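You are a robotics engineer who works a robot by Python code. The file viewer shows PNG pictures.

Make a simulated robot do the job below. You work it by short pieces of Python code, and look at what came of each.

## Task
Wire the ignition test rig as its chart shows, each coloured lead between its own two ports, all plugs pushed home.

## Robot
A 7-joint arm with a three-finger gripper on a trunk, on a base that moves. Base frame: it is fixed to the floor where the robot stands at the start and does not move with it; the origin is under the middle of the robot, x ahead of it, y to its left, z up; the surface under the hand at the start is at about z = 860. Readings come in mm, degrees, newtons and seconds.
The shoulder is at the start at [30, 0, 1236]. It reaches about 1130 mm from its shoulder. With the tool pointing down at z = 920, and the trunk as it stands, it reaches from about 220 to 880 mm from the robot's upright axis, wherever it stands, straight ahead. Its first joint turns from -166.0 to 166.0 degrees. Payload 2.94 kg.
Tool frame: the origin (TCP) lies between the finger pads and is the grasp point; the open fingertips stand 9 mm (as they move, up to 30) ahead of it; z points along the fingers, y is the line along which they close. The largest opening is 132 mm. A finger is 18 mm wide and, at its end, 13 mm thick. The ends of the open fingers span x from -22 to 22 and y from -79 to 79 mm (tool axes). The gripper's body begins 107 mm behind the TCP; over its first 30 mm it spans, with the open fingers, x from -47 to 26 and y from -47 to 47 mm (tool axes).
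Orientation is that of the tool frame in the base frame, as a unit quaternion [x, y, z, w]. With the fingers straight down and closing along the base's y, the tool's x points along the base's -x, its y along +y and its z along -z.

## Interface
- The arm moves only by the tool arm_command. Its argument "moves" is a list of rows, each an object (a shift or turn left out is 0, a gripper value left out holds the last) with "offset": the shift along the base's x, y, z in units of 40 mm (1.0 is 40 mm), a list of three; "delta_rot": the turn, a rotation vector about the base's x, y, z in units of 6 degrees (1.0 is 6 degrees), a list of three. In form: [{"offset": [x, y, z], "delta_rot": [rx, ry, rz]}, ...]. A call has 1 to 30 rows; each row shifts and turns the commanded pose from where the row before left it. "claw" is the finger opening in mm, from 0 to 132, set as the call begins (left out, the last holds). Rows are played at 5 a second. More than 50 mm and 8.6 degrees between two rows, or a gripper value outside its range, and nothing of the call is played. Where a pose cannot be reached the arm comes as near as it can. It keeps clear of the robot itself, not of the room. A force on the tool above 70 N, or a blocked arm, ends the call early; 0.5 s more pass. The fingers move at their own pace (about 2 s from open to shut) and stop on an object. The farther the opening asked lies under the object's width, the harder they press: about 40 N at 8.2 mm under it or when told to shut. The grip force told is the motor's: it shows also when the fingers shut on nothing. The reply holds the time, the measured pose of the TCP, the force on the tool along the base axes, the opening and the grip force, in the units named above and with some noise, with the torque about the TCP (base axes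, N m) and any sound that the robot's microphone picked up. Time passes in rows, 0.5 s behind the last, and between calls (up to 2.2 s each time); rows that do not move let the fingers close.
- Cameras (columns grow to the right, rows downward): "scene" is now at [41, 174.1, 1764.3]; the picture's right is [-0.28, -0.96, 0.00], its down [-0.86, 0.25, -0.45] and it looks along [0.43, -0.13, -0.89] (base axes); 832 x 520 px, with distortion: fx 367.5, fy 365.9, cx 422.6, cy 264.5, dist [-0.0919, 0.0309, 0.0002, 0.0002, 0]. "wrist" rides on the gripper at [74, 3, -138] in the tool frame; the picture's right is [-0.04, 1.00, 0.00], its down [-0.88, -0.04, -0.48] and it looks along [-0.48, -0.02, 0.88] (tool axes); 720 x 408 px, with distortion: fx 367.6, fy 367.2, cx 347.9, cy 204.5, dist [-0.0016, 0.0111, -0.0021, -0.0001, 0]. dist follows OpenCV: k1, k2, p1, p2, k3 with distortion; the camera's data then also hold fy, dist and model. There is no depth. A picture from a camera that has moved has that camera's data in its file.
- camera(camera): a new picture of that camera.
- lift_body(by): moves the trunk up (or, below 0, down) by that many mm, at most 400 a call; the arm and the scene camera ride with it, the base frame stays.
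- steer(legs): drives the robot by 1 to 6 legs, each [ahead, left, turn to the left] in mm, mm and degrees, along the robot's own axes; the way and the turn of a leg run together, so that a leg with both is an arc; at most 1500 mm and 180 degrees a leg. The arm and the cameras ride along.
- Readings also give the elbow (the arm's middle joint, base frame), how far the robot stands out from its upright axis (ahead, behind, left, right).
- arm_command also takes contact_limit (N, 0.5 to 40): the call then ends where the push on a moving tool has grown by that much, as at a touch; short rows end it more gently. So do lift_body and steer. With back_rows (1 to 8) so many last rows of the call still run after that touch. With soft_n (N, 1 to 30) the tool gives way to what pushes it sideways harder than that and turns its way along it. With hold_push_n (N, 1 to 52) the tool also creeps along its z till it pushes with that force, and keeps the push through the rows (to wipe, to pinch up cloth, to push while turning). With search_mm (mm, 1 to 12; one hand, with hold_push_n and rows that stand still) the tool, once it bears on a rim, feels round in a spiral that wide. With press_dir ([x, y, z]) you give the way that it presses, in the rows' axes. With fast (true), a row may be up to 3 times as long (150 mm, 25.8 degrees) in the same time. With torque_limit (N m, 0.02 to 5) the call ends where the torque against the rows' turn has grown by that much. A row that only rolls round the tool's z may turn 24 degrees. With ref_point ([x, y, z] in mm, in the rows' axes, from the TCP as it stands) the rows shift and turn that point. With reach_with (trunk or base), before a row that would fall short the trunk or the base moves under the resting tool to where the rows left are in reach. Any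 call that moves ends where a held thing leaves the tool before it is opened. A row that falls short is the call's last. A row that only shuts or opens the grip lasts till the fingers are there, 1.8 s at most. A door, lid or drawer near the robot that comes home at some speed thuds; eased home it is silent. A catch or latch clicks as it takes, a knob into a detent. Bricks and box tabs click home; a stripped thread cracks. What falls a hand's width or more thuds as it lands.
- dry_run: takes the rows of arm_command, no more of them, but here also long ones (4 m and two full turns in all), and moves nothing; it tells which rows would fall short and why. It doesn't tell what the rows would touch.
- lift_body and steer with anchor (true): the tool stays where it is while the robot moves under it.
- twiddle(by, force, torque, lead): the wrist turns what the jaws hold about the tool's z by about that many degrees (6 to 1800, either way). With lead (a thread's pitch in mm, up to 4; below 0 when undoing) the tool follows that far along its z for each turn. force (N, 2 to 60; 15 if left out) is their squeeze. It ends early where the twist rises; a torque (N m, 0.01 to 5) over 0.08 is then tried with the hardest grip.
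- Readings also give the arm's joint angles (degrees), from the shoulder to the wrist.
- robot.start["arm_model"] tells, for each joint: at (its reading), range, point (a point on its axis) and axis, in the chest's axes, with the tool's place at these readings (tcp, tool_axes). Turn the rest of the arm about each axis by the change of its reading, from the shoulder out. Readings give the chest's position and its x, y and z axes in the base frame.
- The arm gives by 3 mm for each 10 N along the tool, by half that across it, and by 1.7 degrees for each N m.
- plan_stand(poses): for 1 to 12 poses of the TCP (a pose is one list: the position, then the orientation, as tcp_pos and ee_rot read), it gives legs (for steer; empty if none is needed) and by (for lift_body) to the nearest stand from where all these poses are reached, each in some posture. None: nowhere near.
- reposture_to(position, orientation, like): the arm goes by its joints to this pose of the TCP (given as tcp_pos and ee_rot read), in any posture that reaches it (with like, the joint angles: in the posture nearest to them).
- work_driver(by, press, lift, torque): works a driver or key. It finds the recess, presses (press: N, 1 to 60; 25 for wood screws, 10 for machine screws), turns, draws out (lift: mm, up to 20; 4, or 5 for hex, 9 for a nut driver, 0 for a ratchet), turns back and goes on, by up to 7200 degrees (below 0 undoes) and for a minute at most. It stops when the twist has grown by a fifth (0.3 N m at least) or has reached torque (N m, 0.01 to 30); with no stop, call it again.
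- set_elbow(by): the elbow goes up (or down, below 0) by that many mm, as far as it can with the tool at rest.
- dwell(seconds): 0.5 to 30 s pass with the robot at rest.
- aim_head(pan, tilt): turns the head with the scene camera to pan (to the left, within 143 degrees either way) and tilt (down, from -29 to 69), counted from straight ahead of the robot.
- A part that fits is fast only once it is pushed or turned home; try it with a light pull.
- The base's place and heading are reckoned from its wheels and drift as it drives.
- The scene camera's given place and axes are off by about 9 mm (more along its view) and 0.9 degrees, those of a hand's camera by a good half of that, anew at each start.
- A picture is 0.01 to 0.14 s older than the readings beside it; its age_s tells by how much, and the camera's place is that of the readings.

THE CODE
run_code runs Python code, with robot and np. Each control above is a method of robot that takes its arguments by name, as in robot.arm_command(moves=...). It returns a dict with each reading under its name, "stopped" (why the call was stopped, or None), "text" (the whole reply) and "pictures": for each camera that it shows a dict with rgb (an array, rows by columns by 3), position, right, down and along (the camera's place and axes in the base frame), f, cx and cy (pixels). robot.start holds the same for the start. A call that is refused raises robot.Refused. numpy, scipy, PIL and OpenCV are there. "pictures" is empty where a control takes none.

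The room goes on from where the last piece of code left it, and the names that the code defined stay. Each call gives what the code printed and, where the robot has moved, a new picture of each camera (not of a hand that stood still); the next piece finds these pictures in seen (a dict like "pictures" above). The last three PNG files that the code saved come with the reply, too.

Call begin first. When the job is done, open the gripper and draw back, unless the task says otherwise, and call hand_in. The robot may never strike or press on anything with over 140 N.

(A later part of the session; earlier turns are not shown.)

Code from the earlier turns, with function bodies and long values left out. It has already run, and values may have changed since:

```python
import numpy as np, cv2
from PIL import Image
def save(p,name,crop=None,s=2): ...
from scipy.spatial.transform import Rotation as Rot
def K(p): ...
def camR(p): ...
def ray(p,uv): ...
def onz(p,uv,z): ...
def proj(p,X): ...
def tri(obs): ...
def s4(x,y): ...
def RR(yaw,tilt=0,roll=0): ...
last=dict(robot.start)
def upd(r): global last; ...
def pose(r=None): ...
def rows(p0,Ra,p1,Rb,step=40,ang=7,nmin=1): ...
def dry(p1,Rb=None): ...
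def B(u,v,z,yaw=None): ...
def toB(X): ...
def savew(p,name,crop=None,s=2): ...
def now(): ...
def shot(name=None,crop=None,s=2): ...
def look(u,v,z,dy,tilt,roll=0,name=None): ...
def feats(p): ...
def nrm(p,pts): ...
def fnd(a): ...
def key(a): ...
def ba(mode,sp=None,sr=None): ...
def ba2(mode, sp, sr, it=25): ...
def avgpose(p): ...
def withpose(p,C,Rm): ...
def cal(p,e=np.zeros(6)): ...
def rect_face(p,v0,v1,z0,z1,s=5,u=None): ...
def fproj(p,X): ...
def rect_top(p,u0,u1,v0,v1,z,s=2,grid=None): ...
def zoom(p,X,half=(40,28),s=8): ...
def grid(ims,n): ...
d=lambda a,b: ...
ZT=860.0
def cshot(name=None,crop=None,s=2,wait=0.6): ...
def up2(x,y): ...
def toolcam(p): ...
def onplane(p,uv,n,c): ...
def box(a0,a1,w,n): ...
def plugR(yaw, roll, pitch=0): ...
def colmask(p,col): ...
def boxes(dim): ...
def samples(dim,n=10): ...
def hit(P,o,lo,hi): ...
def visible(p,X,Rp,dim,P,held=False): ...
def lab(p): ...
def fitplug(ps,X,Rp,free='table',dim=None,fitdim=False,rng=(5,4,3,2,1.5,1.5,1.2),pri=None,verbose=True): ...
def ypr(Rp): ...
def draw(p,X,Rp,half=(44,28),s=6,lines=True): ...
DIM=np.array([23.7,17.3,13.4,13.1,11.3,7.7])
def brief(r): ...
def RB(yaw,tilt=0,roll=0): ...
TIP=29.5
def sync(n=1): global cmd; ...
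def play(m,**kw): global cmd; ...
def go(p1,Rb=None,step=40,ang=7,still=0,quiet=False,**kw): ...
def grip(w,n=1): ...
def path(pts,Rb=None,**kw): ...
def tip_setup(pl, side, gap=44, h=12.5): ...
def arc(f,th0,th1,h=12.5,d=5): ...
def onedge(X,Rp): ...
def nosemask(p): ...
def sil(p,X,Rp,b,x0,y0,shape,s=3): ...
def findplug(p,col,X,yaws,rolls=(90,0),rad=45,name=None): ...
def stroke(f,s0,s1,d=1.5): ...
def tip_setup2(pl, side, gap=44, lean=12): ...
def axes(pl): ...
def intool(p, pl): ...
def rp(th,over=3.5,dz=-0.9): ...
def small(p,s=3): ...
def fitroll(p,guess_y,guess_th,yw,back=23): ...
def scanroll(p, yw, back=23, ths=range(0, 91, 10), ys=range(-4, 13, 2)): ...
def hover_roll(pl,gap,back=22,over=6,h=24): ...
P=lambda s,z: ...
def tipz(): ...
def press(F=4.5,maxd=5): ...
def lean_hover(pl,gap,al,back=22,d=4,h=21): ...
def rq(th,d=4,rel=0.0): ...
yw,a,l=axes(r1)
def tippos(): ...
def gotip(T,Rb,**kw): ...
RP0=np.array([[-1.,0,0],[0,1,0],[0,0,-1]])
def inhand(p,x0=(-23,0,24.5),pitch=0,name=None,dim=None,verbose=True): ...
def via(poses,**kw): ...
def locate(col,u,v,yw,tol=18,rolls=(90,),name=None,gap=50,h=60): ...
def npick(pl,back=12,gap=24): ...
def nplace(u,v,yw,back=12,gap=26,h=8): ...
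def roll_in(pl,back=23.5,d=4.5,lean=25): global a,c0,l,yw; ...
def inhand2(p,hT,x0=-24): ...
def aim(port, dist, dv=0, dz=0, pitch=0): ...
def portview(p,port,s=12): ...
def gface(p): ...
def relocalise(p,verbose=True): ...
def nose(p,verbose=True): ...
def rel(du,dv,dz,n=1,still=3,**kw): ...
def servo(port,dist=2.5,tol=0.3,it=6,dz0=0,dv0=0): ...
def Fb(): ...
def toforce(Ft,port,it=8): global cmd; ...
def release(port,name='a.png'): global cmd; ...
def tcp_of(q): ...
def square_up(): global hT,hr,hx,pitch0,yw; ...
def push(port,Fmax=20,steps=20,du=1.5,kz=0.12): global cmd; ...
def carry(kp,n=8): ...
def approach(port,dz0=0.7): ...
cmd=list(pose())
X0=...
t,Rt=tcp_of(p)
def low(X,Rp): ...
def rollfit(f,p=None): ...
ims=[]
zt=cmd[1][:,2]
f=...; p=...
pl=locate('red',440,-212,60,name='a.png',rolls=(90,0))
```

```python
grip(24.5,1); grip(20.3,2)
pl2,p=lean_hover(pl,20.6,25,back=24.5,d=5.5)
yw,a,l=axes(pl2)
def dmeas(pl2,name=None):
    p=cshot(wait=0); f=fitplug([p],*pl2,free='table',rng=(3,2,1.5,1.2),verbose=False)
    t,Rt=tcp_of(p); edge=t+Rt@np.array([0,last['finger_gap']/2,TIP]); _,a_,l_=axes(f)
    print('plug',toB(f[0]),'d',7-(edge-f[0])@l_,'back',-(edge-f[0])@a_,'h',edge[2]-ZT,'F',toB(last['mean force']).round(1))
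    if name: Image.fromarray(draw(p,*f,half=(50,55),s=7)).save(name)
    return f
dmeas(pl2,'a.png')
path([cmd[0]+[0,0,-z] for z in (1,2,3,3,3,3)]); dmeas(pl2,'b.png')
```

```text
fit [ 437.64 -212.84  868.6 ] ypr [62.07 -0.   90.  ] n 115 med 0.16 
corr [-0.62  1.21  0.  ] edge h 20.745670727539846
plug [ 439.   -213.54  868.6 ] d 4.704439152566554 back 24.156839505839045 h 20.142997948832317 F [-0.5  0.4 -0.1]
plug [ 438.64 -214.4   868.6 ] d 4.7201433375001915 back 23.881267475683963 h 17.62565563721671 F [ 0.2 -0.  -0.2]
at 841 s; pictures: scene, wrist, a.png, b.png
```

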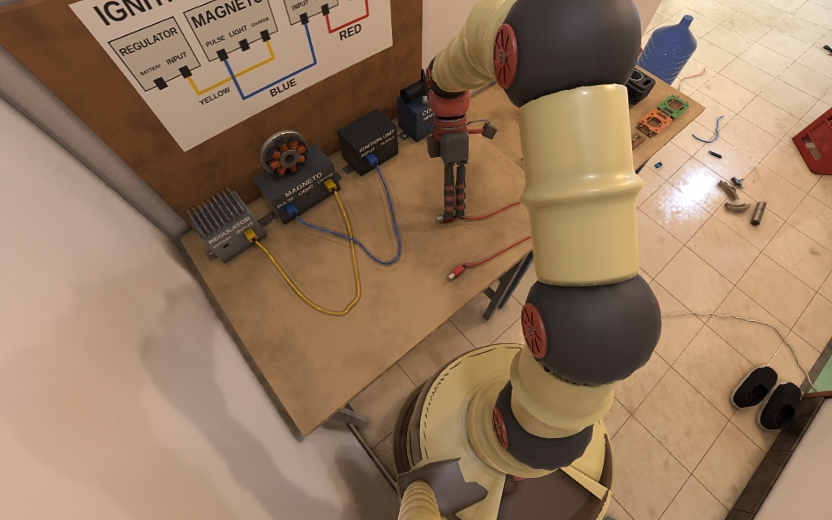

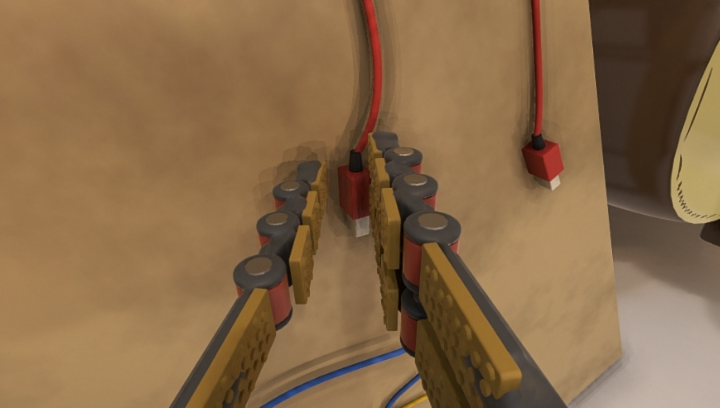

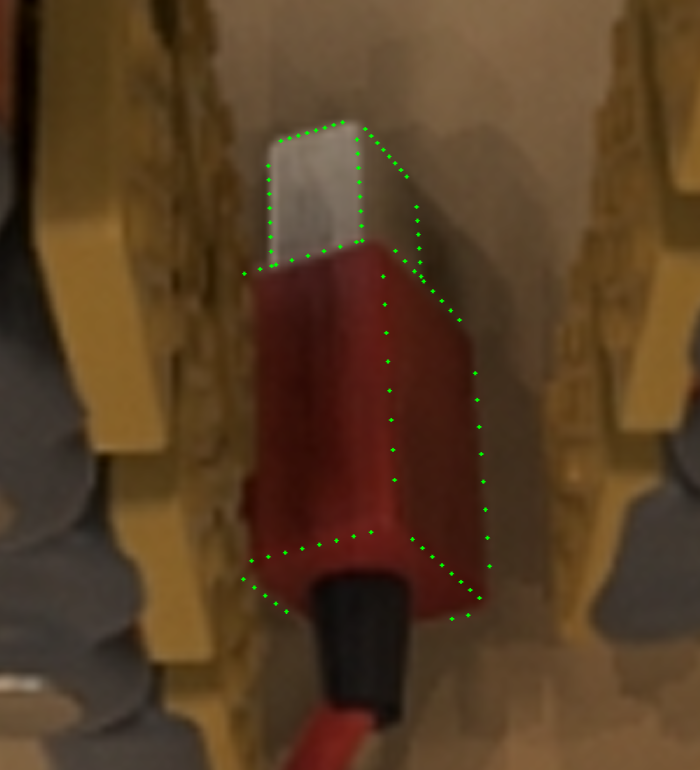

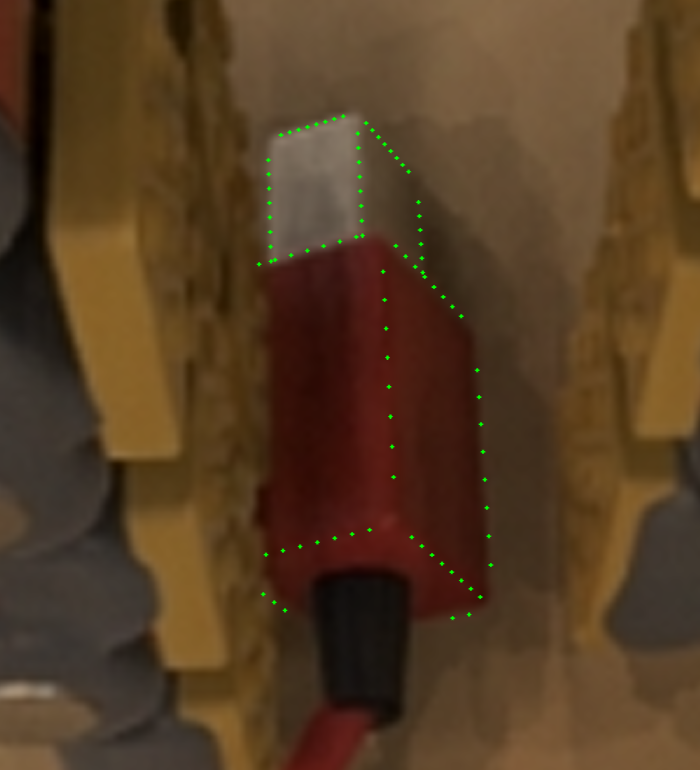

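```python
path([cmd[0]-l*0.3]*2)
press(3.3); f=dmeas(pl2); c0=cmd[0].copy(); t0=0; d=5; ims=[]
for t1,st in ((15,3),(27,3),(35,2),(41,2),(47,2),(53,2)):
    path([rq(t,d) for t in range(t0+st,t1+1,st)]+[rq(t1,d)]*3); 
    f=(f[0]+l*0.15*(t1-t0),f[1]@Rot.from_euler('x',-(t1-t0)*.9,degrees=True).as_matrix()); t0=t1
    print(t1,end=' '); f,p=rollfit(f); ims.append(small(p))
Image.fromarray(grid(ims,3)).save('a.png')
```

```text
t 845.0 uvz [ 445.8 -243.2  898.6] ypr [60.9  0.2 25. ] F(uvz) [0.1 0.6 3.3] T [0.03, 0.09, -0.01] gap 20.2 0.5 J [5.8, 19.1, 25.1, 89.4, 0.2, 71.3, -90.4] stop None []
plug [ 438.22 -212.17  868.6 ] d 5.503965863954635 back 23.886629334746946 h 16.49602335694999 F [0.1 0.6 3.3]
15 rel [-0.2 -2.  49.9] pos [-25.1   4.2  36.7] F [-0.  -0.1  3.7] gap 20.2 tipR 8.8
27 rel [ 0.2 -1.8 37.7] pos [-25.5   3.1  35.8] F [-0.6  0.3  3.4] gap 20.2 tipR 8.0
35 rel [ 0.1 -2.3 30.7] pos [-25.6   2.4  34.7] F [-0.8  0.5  3.4] gap 20.2 tipR 7.1
41 rel [ 0.8 -1.4 20.7] pos [-26.    1.7  33.2] F [-0.2  0.6  2. ] gap 20.2 tipR 5.9
47 rel [-0.1  0.6 17.5] pos [-23.8   1.3  27.9] F [-0.2 -0.3  0.2] gap 20.2 tipR 4.5
53 rel [-0.9  0.8 16.7] pos [-23.9   1.   25.8] F [ 0.1 -0.1 -0.2] gap 20.2 tipR 3.7
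at 854 s; pictures: scene, wrist, a.png
```

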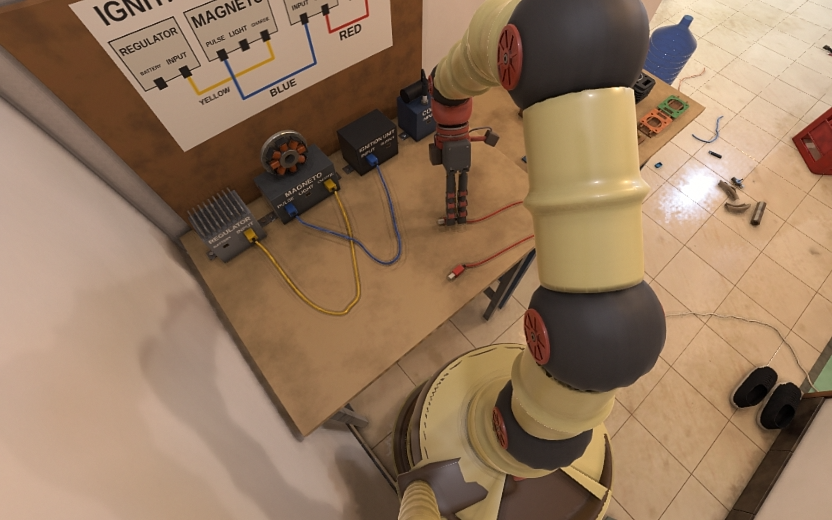

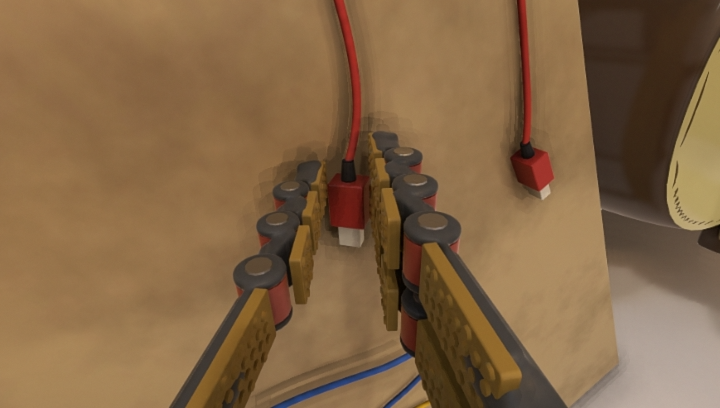

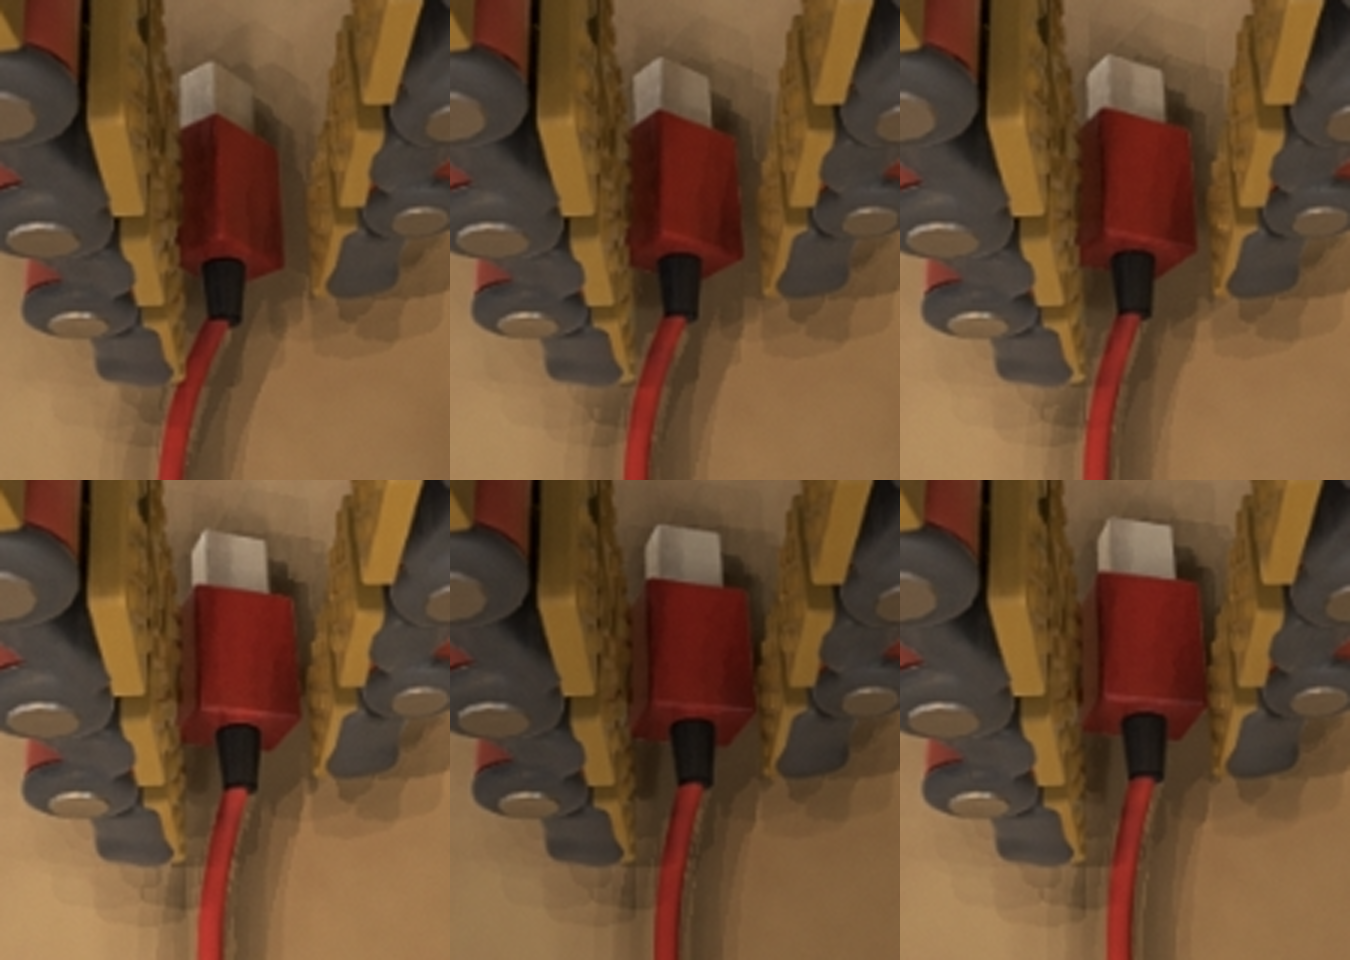

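```python
square_up()
```

```text
t 855.4 uvz [ 428.5 -236.1  895.8] ypr [60.9  0.2 25.1] F(uvz) [0.1 0.4 1. ] T [0.02, 0.03, 0.02] gap 19.5 16.0 J [5.9, 17.2, 26.1, 91.9, 0.1, 69.7, -90.4] stop None []
4 [-0.  -0.2  3.5] 19.5 15.3
2 [0.1 0.  1.1] 18.0 11.2
0.5 [-1.5 -1.5  5. ] 18.0 11.0
-0.5 [-1.1  0.5  8.5] 18.0 11.3
t 865.2 uvz [ 418.3 -231.   891.5] ypr [62.2 -0.1 -0.1] F(uvz) [-0.8  0.9  8.2] T [0.09, 0.01, 0.02] gap 18.0 40.1 J [5.9, -1.1, 32.4, 108.4, 0.0, 40.0, -91.7] stop None []
too few patches
plug axis below TCP 24.441447970219542 raw 24.441447970219542 [62.29 -0.05 -0.1 ]
in hand [-24.35   0.07  24.44] nose tip [-37.45  -0.13  24.44] ypr [-0.87  0.   -0.  ]
t 868.4 uvz [ 419.9 -230.7  918.7] ypr [62.2 -0.1 -0.1] F(uvz) [-0.   0.1 -0. ] T [0.0, -0.02, -0.01] gap 18.0 40.3 J [5.7, -2.9, 30.7, 108.6, -0.1, 43.5, -91.4] stop None []
at 868 s; pictures: scene, wrist, a.png, b.png
```

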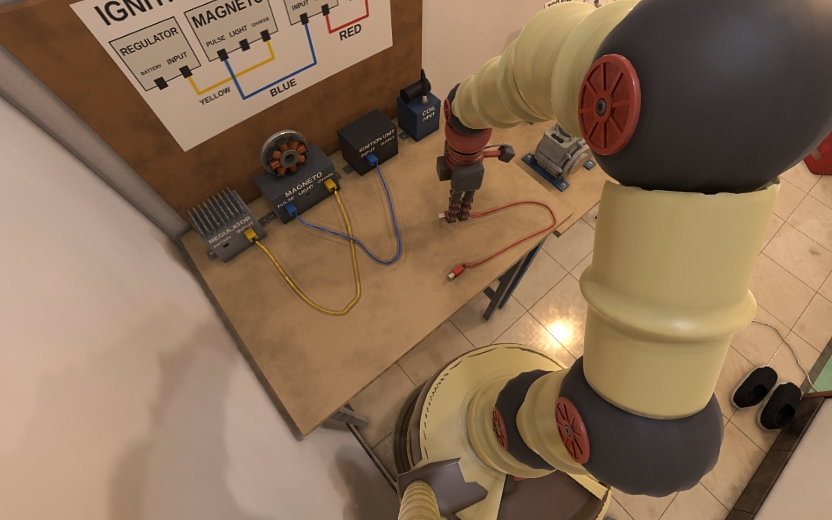

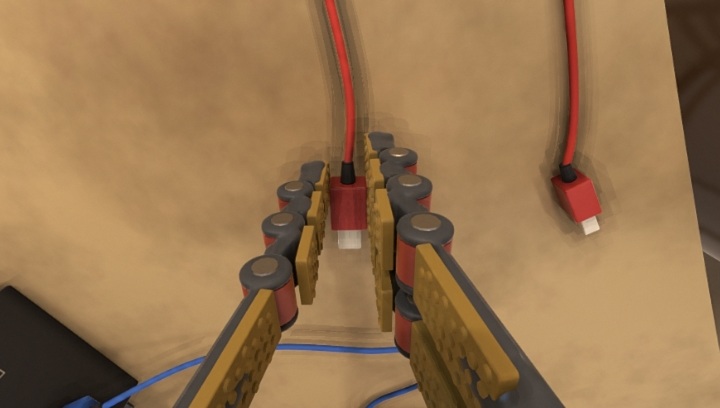

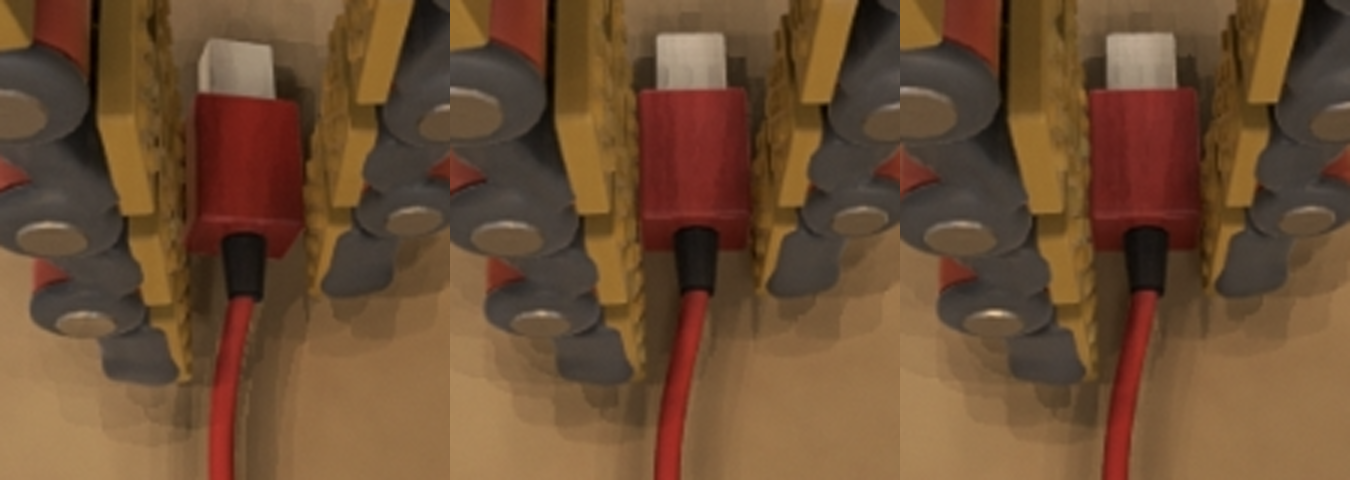

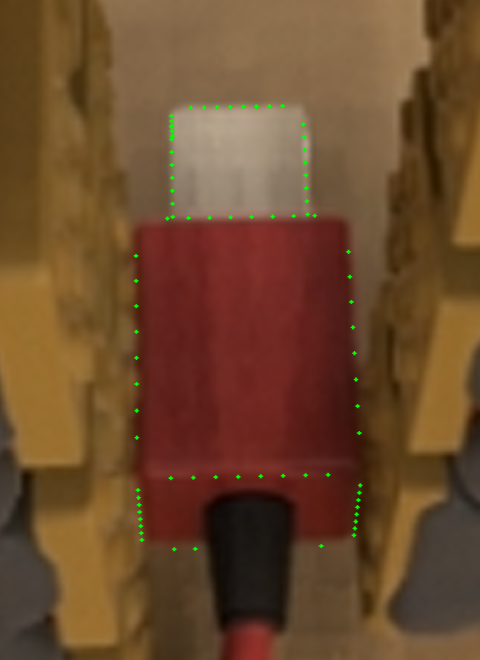

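```python
carry([(*toB(cmd[0]),yw),(500,-260,930,35),(560,-320,938,10),(585,-365.5,938,0)])
go(cmd[0],still=2); p=cshot('a.png')
```

```text
t 873.7 uvz [ 585.2 -366.1  937.5] ypr [ 0.2  0.  -0.4] F(uvz) [ 0.6  0.6 -0.7] T [-0.01, 0.01, 0.0] gap 18.0 39.8 J [9.0, 24.0, 21.2, 76.1, -0.2, 58.2, -32.5] stop None []
t 874.3 uvz [ 585.2 -365.9  937.4] ypr [ 0.2  0.  -0.4] F(uvz) [-0.3  0.3 -0.2] T [-0.01, 0.03, -0.02] gap 18.0 39.6 J [9.0, 24.0, 21.2, 76.1, -0.2, 58.2, -32.5] stop None []
at 875 s; pictures: scene, wrist, a.png
```

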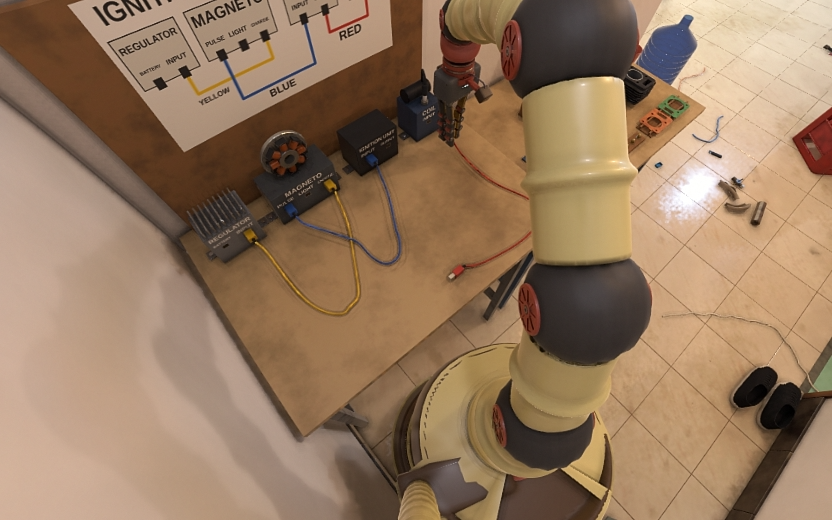

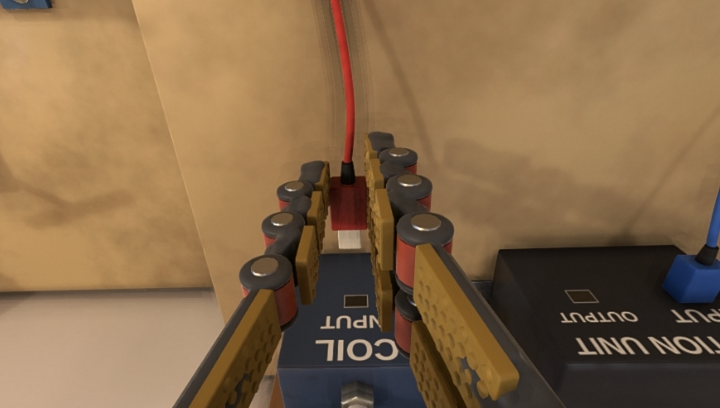

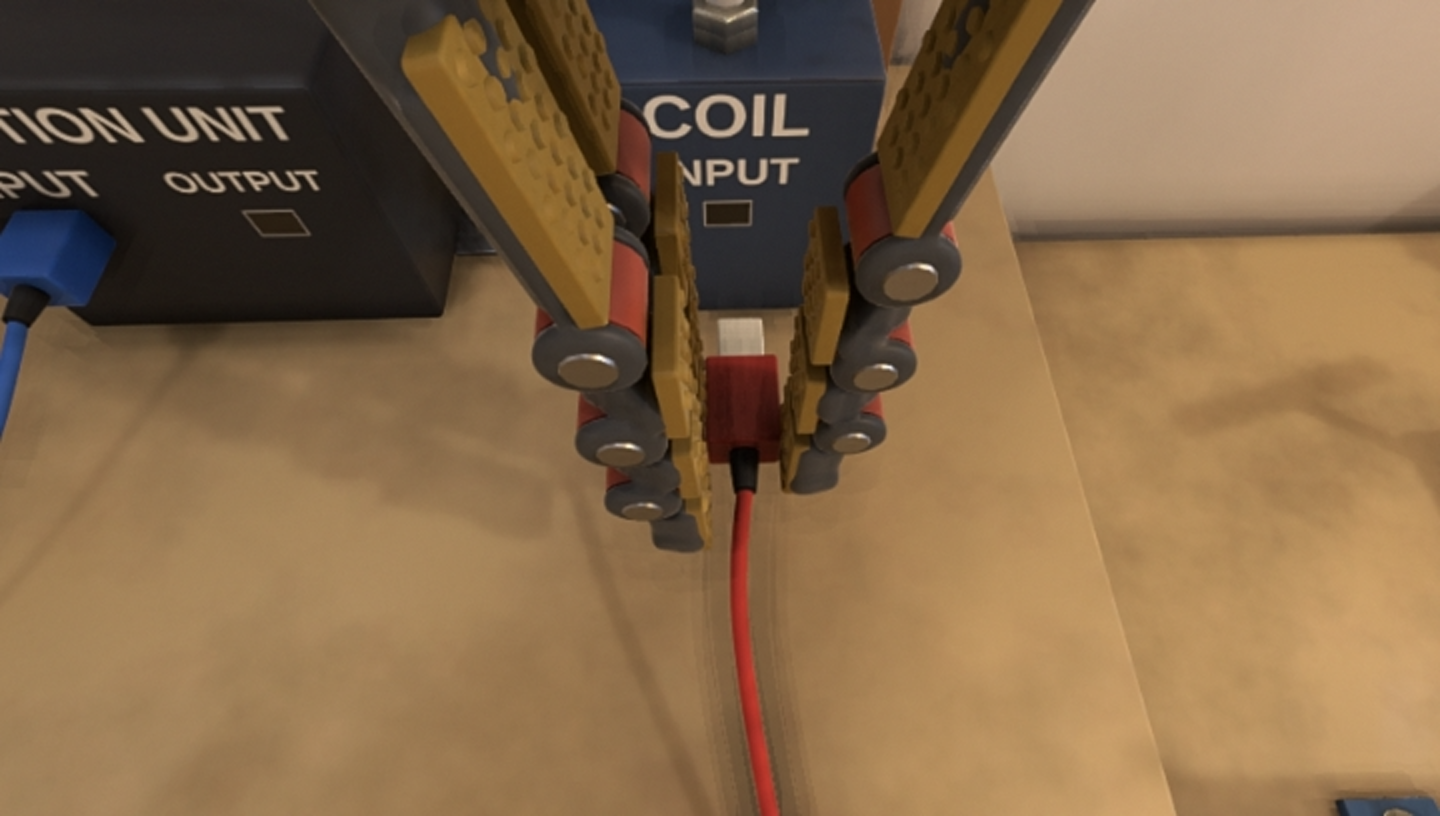

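```python
approach('coil',dz0=0.9)
```

```text
t 877.9 uvz [ 620.6 -366.1  934.3] ypr [0.7 0.3 0.2] F(uvz) [-0.1 -0.2 -0.2] T [-0.02, -0.01, 0.01] gap 18.0 39.7 J [7.5, 28.9, 19.4, 70.7, 0.3, 60.6, -31.9] stop None []
off [-4.15 -1.09  0.25] ypr [-0.25  0.4   0.04]
off [-0.54 -0.15  0.18] ypr [-0.22  0.41  0.07]
off [-3.39 -0.13  0.19] ypr [-0.23  0.41  0.07]
off [-0.33 -0.43  0.6 ] ypr [-0.21  0.4   0.1 ]
off [-0.07 -0.08 -0.05] ypr [-0.26  0.35  0.03]
t 885.8 uvz [ 629.8 -365.1  933.4] ypr [0.7 0.4 0.2] F(uvz) [-1.9  0.5  2.3] T [0.04, -0.04, 0.02] gap 18.0 39.9 J [7.1, 30.2, 18.9, 69.2, 0.4, 61.2, -31.5] stop None []
patches 36 shift uvz [ 0.64 -0.01 -0.2 ] rot [-0.   -0.21 -0.1 ] med 0.07866310574749491
nose off [ 1.35 -0.01  0.48] [-0.2   0.52  0.08]
at 886 s; pictures: scene, wrist, b.png, a.png
```

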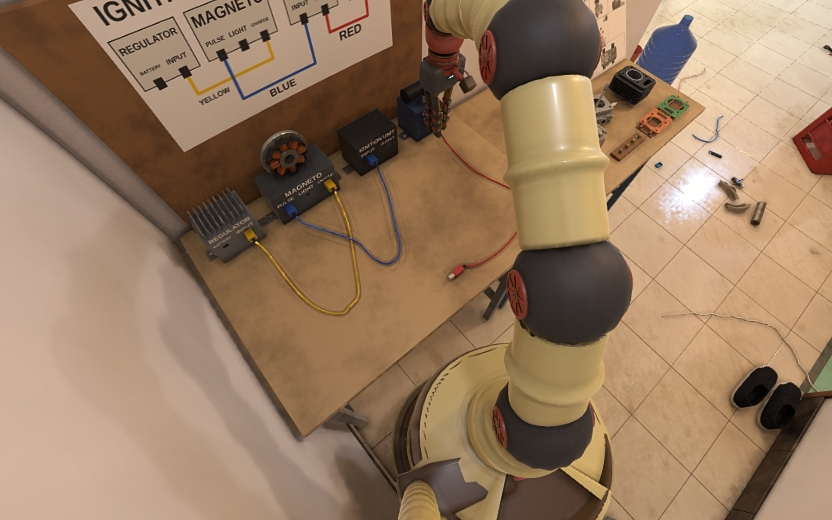

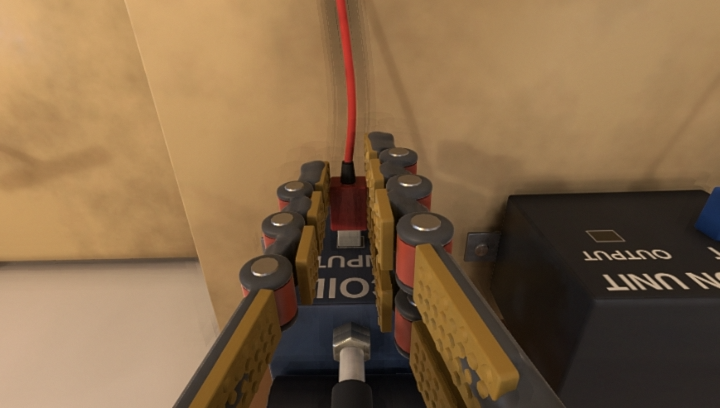

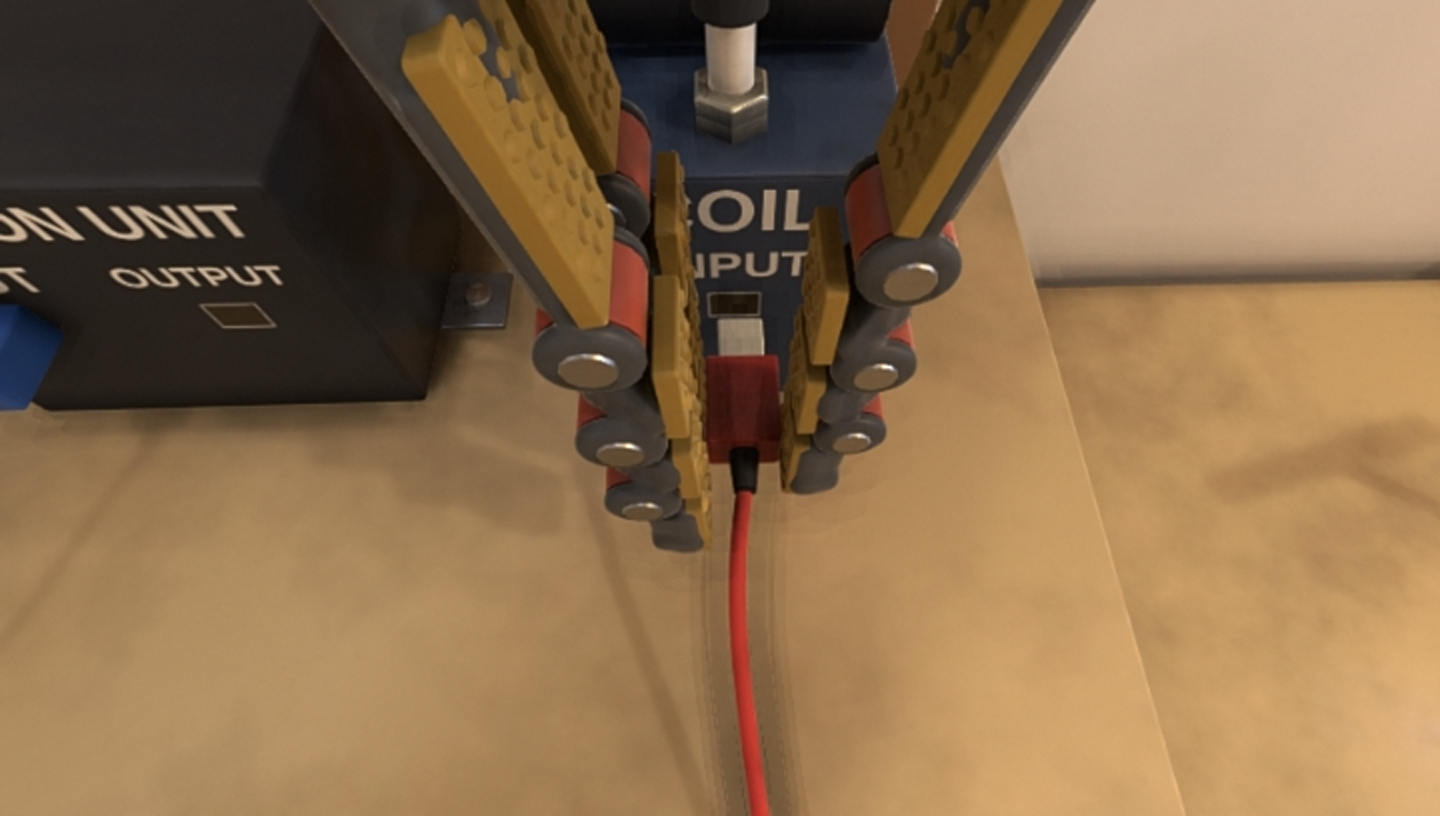

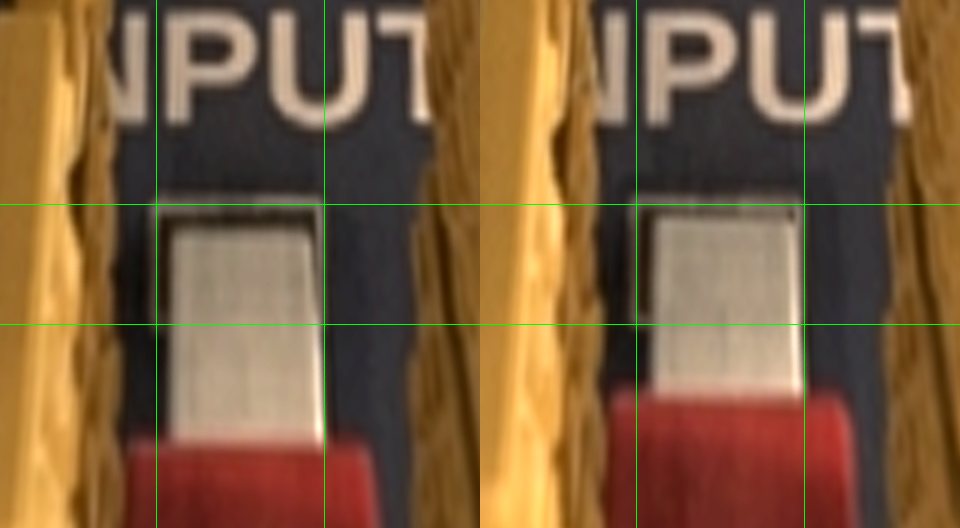

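```python
cmd=list(pose()); rel(0,0.4,0.5,n=2)
push('coil',Fmax=18)
```

```text
F [-2.6 -0.1  0.7] T [0.0, 0.08, -0.02] nose [2.8 0.4 0.6] [-0.2 -0.   0.1]
F [-3.7 -0.2  0.2] T [-0.06, 0.1, -0.02] nose [3.3 0.6 0.6] [-0.3 -0.   0.1]
F [-2.7 -0.  -0. ] T [-0.02, 0.05, -0.02] nose [5.5 0.6 0.4] [-0.2 -0.   0.2]
F [-4.2 -0.7 -0.2] T [-0.06, 0.07, -0.03] nose [6.  0.6 0.6] [-0.3 -0.   0.1]
F [-7.4 -0.2  0.5] T [-0.07, 0.16, 0.01] nose [6.8 0.6 0.7] [-0.2 -0.3  0.1]
F [-10.3   0.7   1.3] T [-0.06, 0.17, 0.04] nose [7.8 0.6 0.6] [-0.2 -0.3  0.2]
F [-11.    1.2   1.8] T [-0.06, 0.24, 0.01] nose [8.1 0.5 0.6] [-0.2 -0.3  0.2]
SOUND heard: snap
F [-8.  -0.6  1.2] T [-0.06, 0.16, 0.01] nose [11.3  0.4  0.7] [-0.3 -0.2  0.1]
F [-9.  -1.3  1.9] T [-0.12, 0.17, -0.05] nose [12.1  0.5  0.7] [-0.3 -0.3  0.1]
F [-14.1   0.5   2.6] T [-0.08, 0.27, 0.07] nose [12.2  0.5  0.7] [-0.2 -0.6  0.2]
F [-17.2   2.4   1.9] T [-0.11, 0.37, 0.14] nose [12.3  0.5  0.7] [-0.1 -0.9  0.3]
F [-19.3   1.8   1.8] T [-0.15, 0.44, 0.18] nose [12.3  0.5  0.7] [-0.1 -0.9  0.3]
snap True
at 900 s; pictures: scene, wrist, a.png
```

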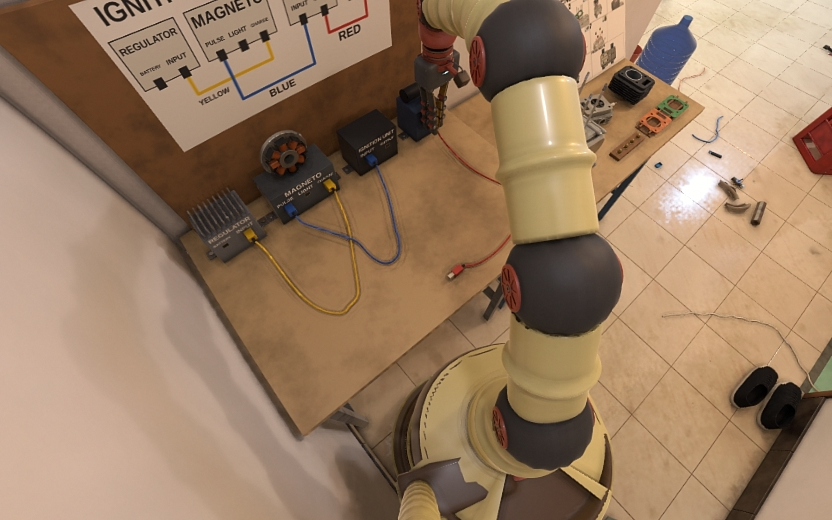

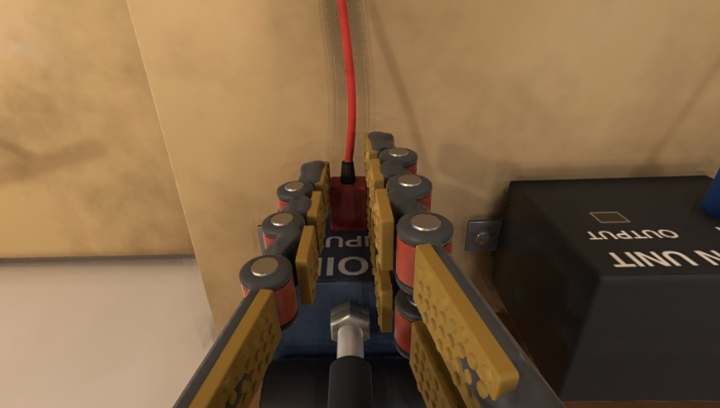

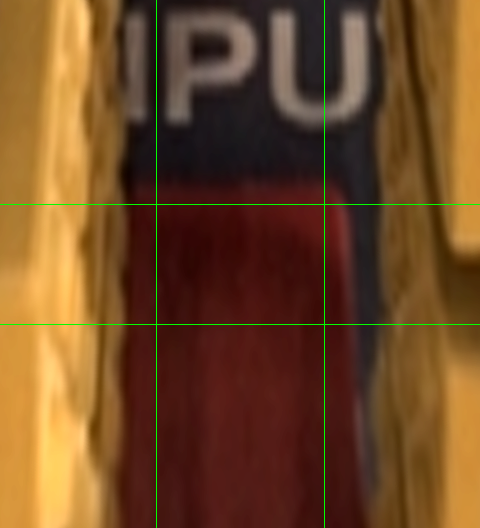

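```python
release('coil')
```

```text
F [ 2.2 -1.4 -3.5] nose [12.3  0.6  0.7] [-0. -0.  0.]
F [-10.2   0.8   0.9] nose [12.3  0.5  0.6] [-0.  -0.5  0.3]
F [-2.  -0.1 -1.3] nose [12.3  0.5  0.7] [-0.  -0.2  0.1]
t 909.2 uvz [ 641.9 -364.7  935. ] ypr [ 0.9  0.1 -0.2] F(uvz) [-0.4 -0.4 -0.9] T [0.02, -0.01, 0.01] gap 31.7 0.2 J [6.4, 31.8, 18.1, 67.3, -0.1, 62.5, -30.8] stop None []
patches 63 shift uvz [-0.33  0.38 -0.28] rot [-0.01 -0.06  0.01] med 0.040968235089437144
fit [ 667.02 -364.85  909.02] ypr [0.58 1.96 2.81] n 122 med 0.14 
body front from face [-0.13  0.65  0.02]
at 915 s; pictures: scene, wrist, a.png, b.png
```

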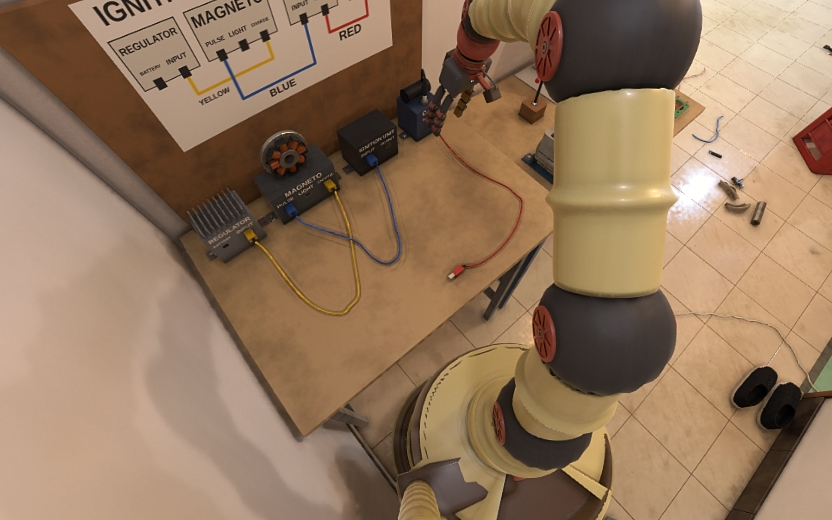

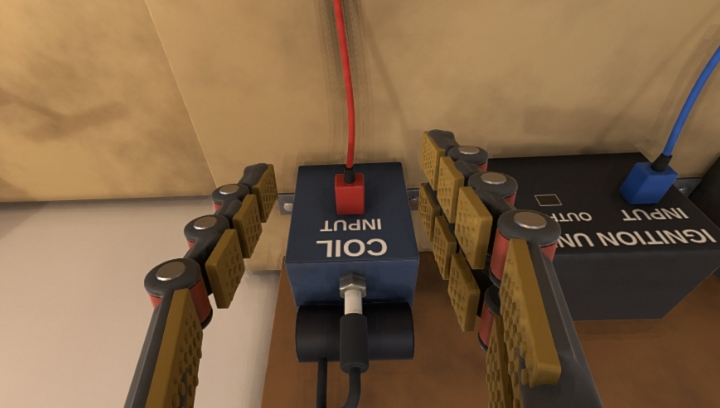

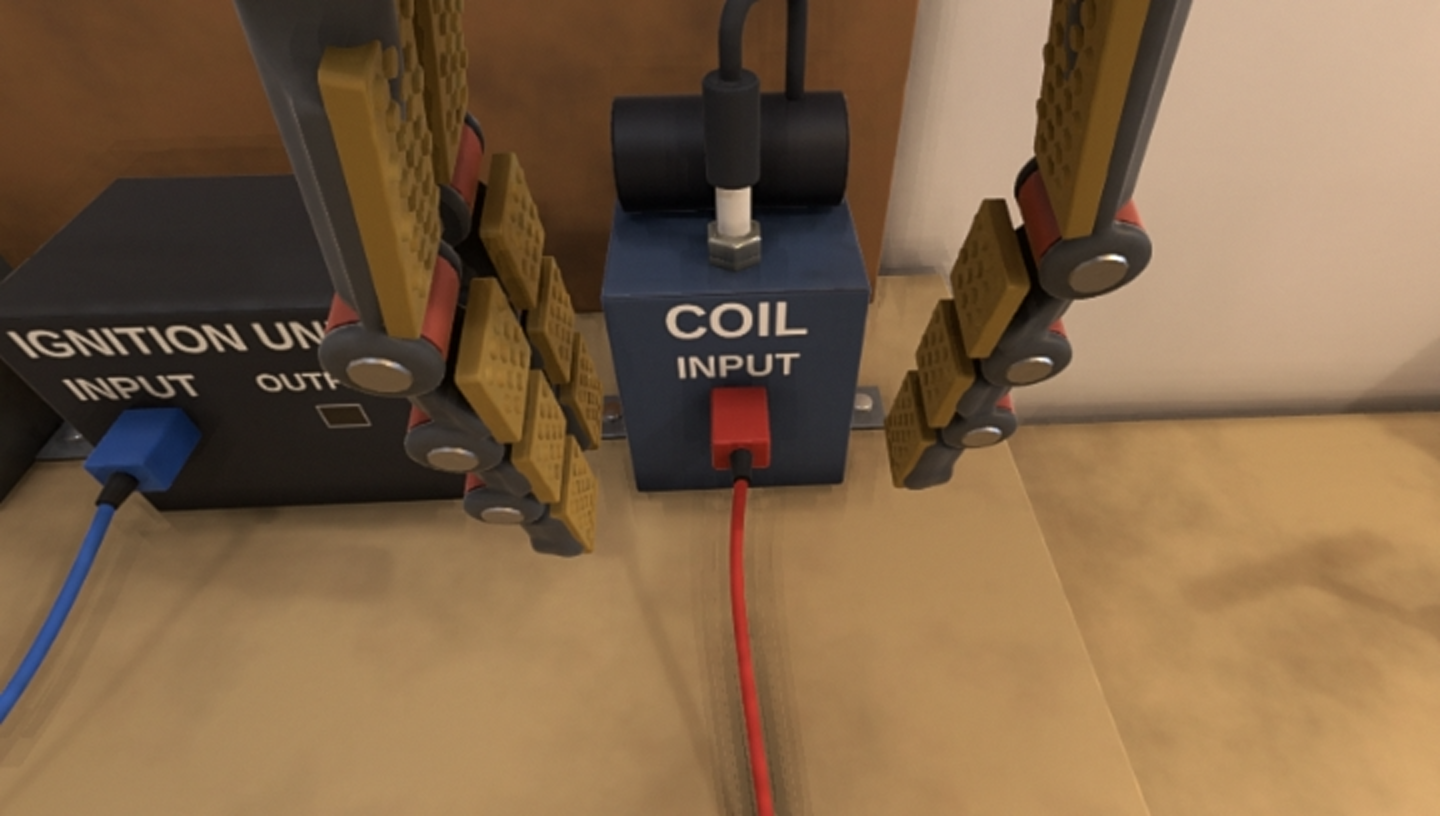

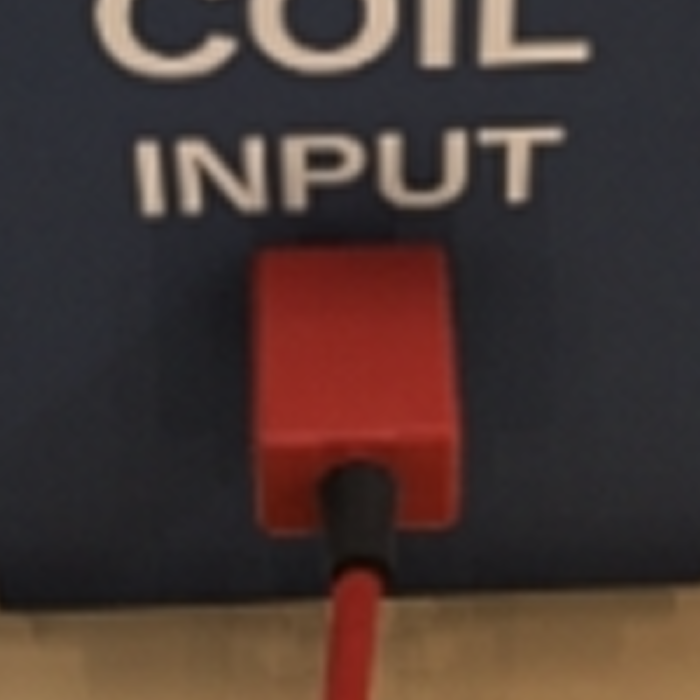

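```python
go(B(520,-300,1020),RB(10),quiet=True); grip(50,1)
go(B(350,-180,1000),RB(70),quiet=True)
pl=locate('red',317,-135,90,name='b.png',rolls=(90,0)); brief(last)
```

```text
[(-415, 90), (-329, 0)]
fit [ 318.17 -136.54  868.6 ] ypr [91.08  0.   90.  ] n 132 med 0.11 
t 920.6 uvz [ 316.9 -158.9  951.7] ypr [89.9  0.   0.2] F(uvz) [ 0.2 -0.3 -0. ] T [0.0, -0.01, -0.01] gap 49.7 0.0 J [3.6, -21.3, 31.0, 124.5, 0.1, 45.9, -117.1] stop None []
at 921 s; pictures: scene, wrist, b.png
```

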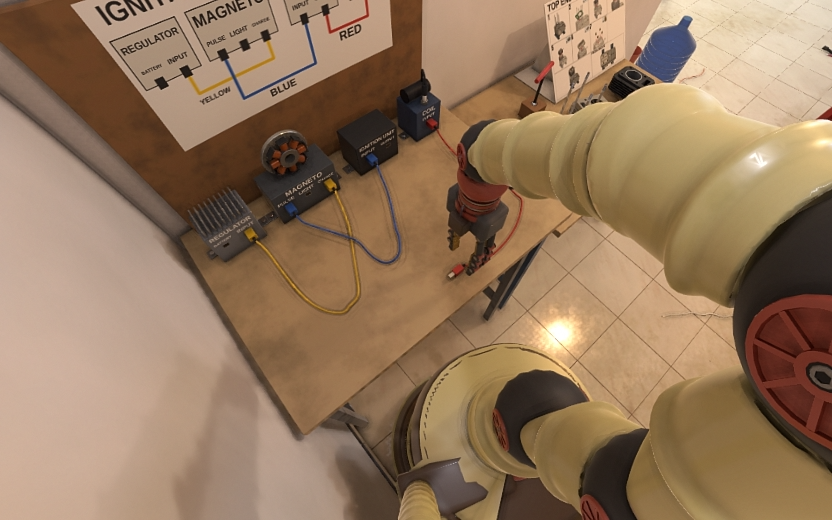

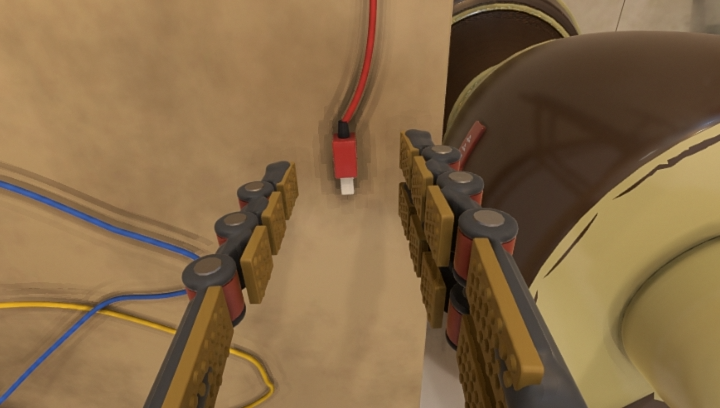

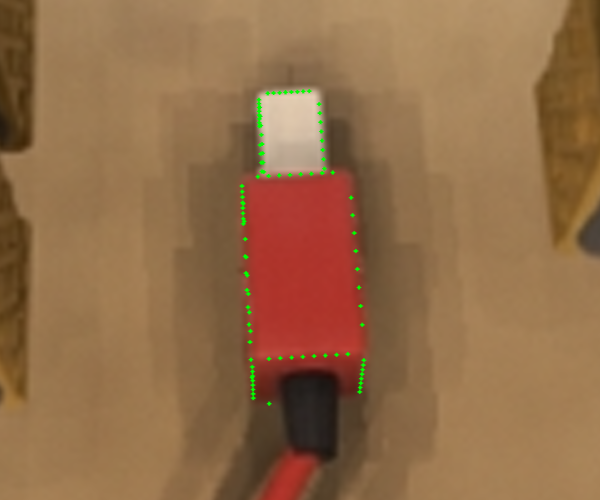

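```python
npick(pl)
nplace(425,-195,55)
pl=locate('red',425,-195,55,name='b.png',rolls=(90,0)); brief(last)
grip(24.5,1); grip(20.3,2)
pl2,p=lean_hover(pl,20.6,25,back=24.5,d=5.3)
yw,a,l=axes(pl2)
dmeas(pl2)
path([cmd[0]+[0,0,-z] for z in (1,2,2.5,2.5,2.5,2.5)]); dmeas(pl2,'a.png')
```

```text
t 926.1 uvz [ 318.1 -147.9  890.9] ypr [90.7 -0.1  0.2] F(uvz) [ 0.2 -0.3  0.4] T [0.02, -0.03, -0.02] gap 13.7 22.9 J [1.6, -17.4, 36.4, 125.4, -0.4, 35.6, -115.8] stop None []
t 930.5 uvz [ 417.  -205.4  891.6] ypr [55.1 -0.2 -0.3] F(uvz) [ 0.   0.1 -0.5] T [-0.01, 0.03, -0.01] gap 13.7 22.7 J [2.8, -4.3, 34.4, 109.5, -0.3, 39.9, -81.2] stop None []
[(-397, 90), (-321, 0)]
fit [ 425.42 -195.14  868.6 ] ypr [54.2 -0.  90. ] n 114 med 0.08 
t 935.4 uvz [ 412.  -215.2  951. ] ypr [55.2 -0.1  0.1] F(uvz) [-0.3  0.3  0.3] T [-0.03, 0.02, 0.0] gap 50.0 0.0 J [4.4, -7.6, 30.5, 109.1, 0.0, 47.9, -83.0] stop None []
fit [ 424.44 -193.59  868.6 ] ypr [55.15 -0.   90.  ] n 118 med 0.17 
corr [-0.72 -0.22  0.  ] edge h 20.547095108240228
plug [ 423.71 -193.81  868.6 ] d 5.004996153595255 back 24.26797992820433 h 21.22532897047961 F [0.3 0.1 0.3]
plug [ 424.27 -194.22  868.6 ] d 4.925616735073058 back 24.308069028710932 h 18.14224193476889 F [-0.3 -0.2 -0. ]
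at 944 s; pictures: scene, wrist, b.png, a.png
```

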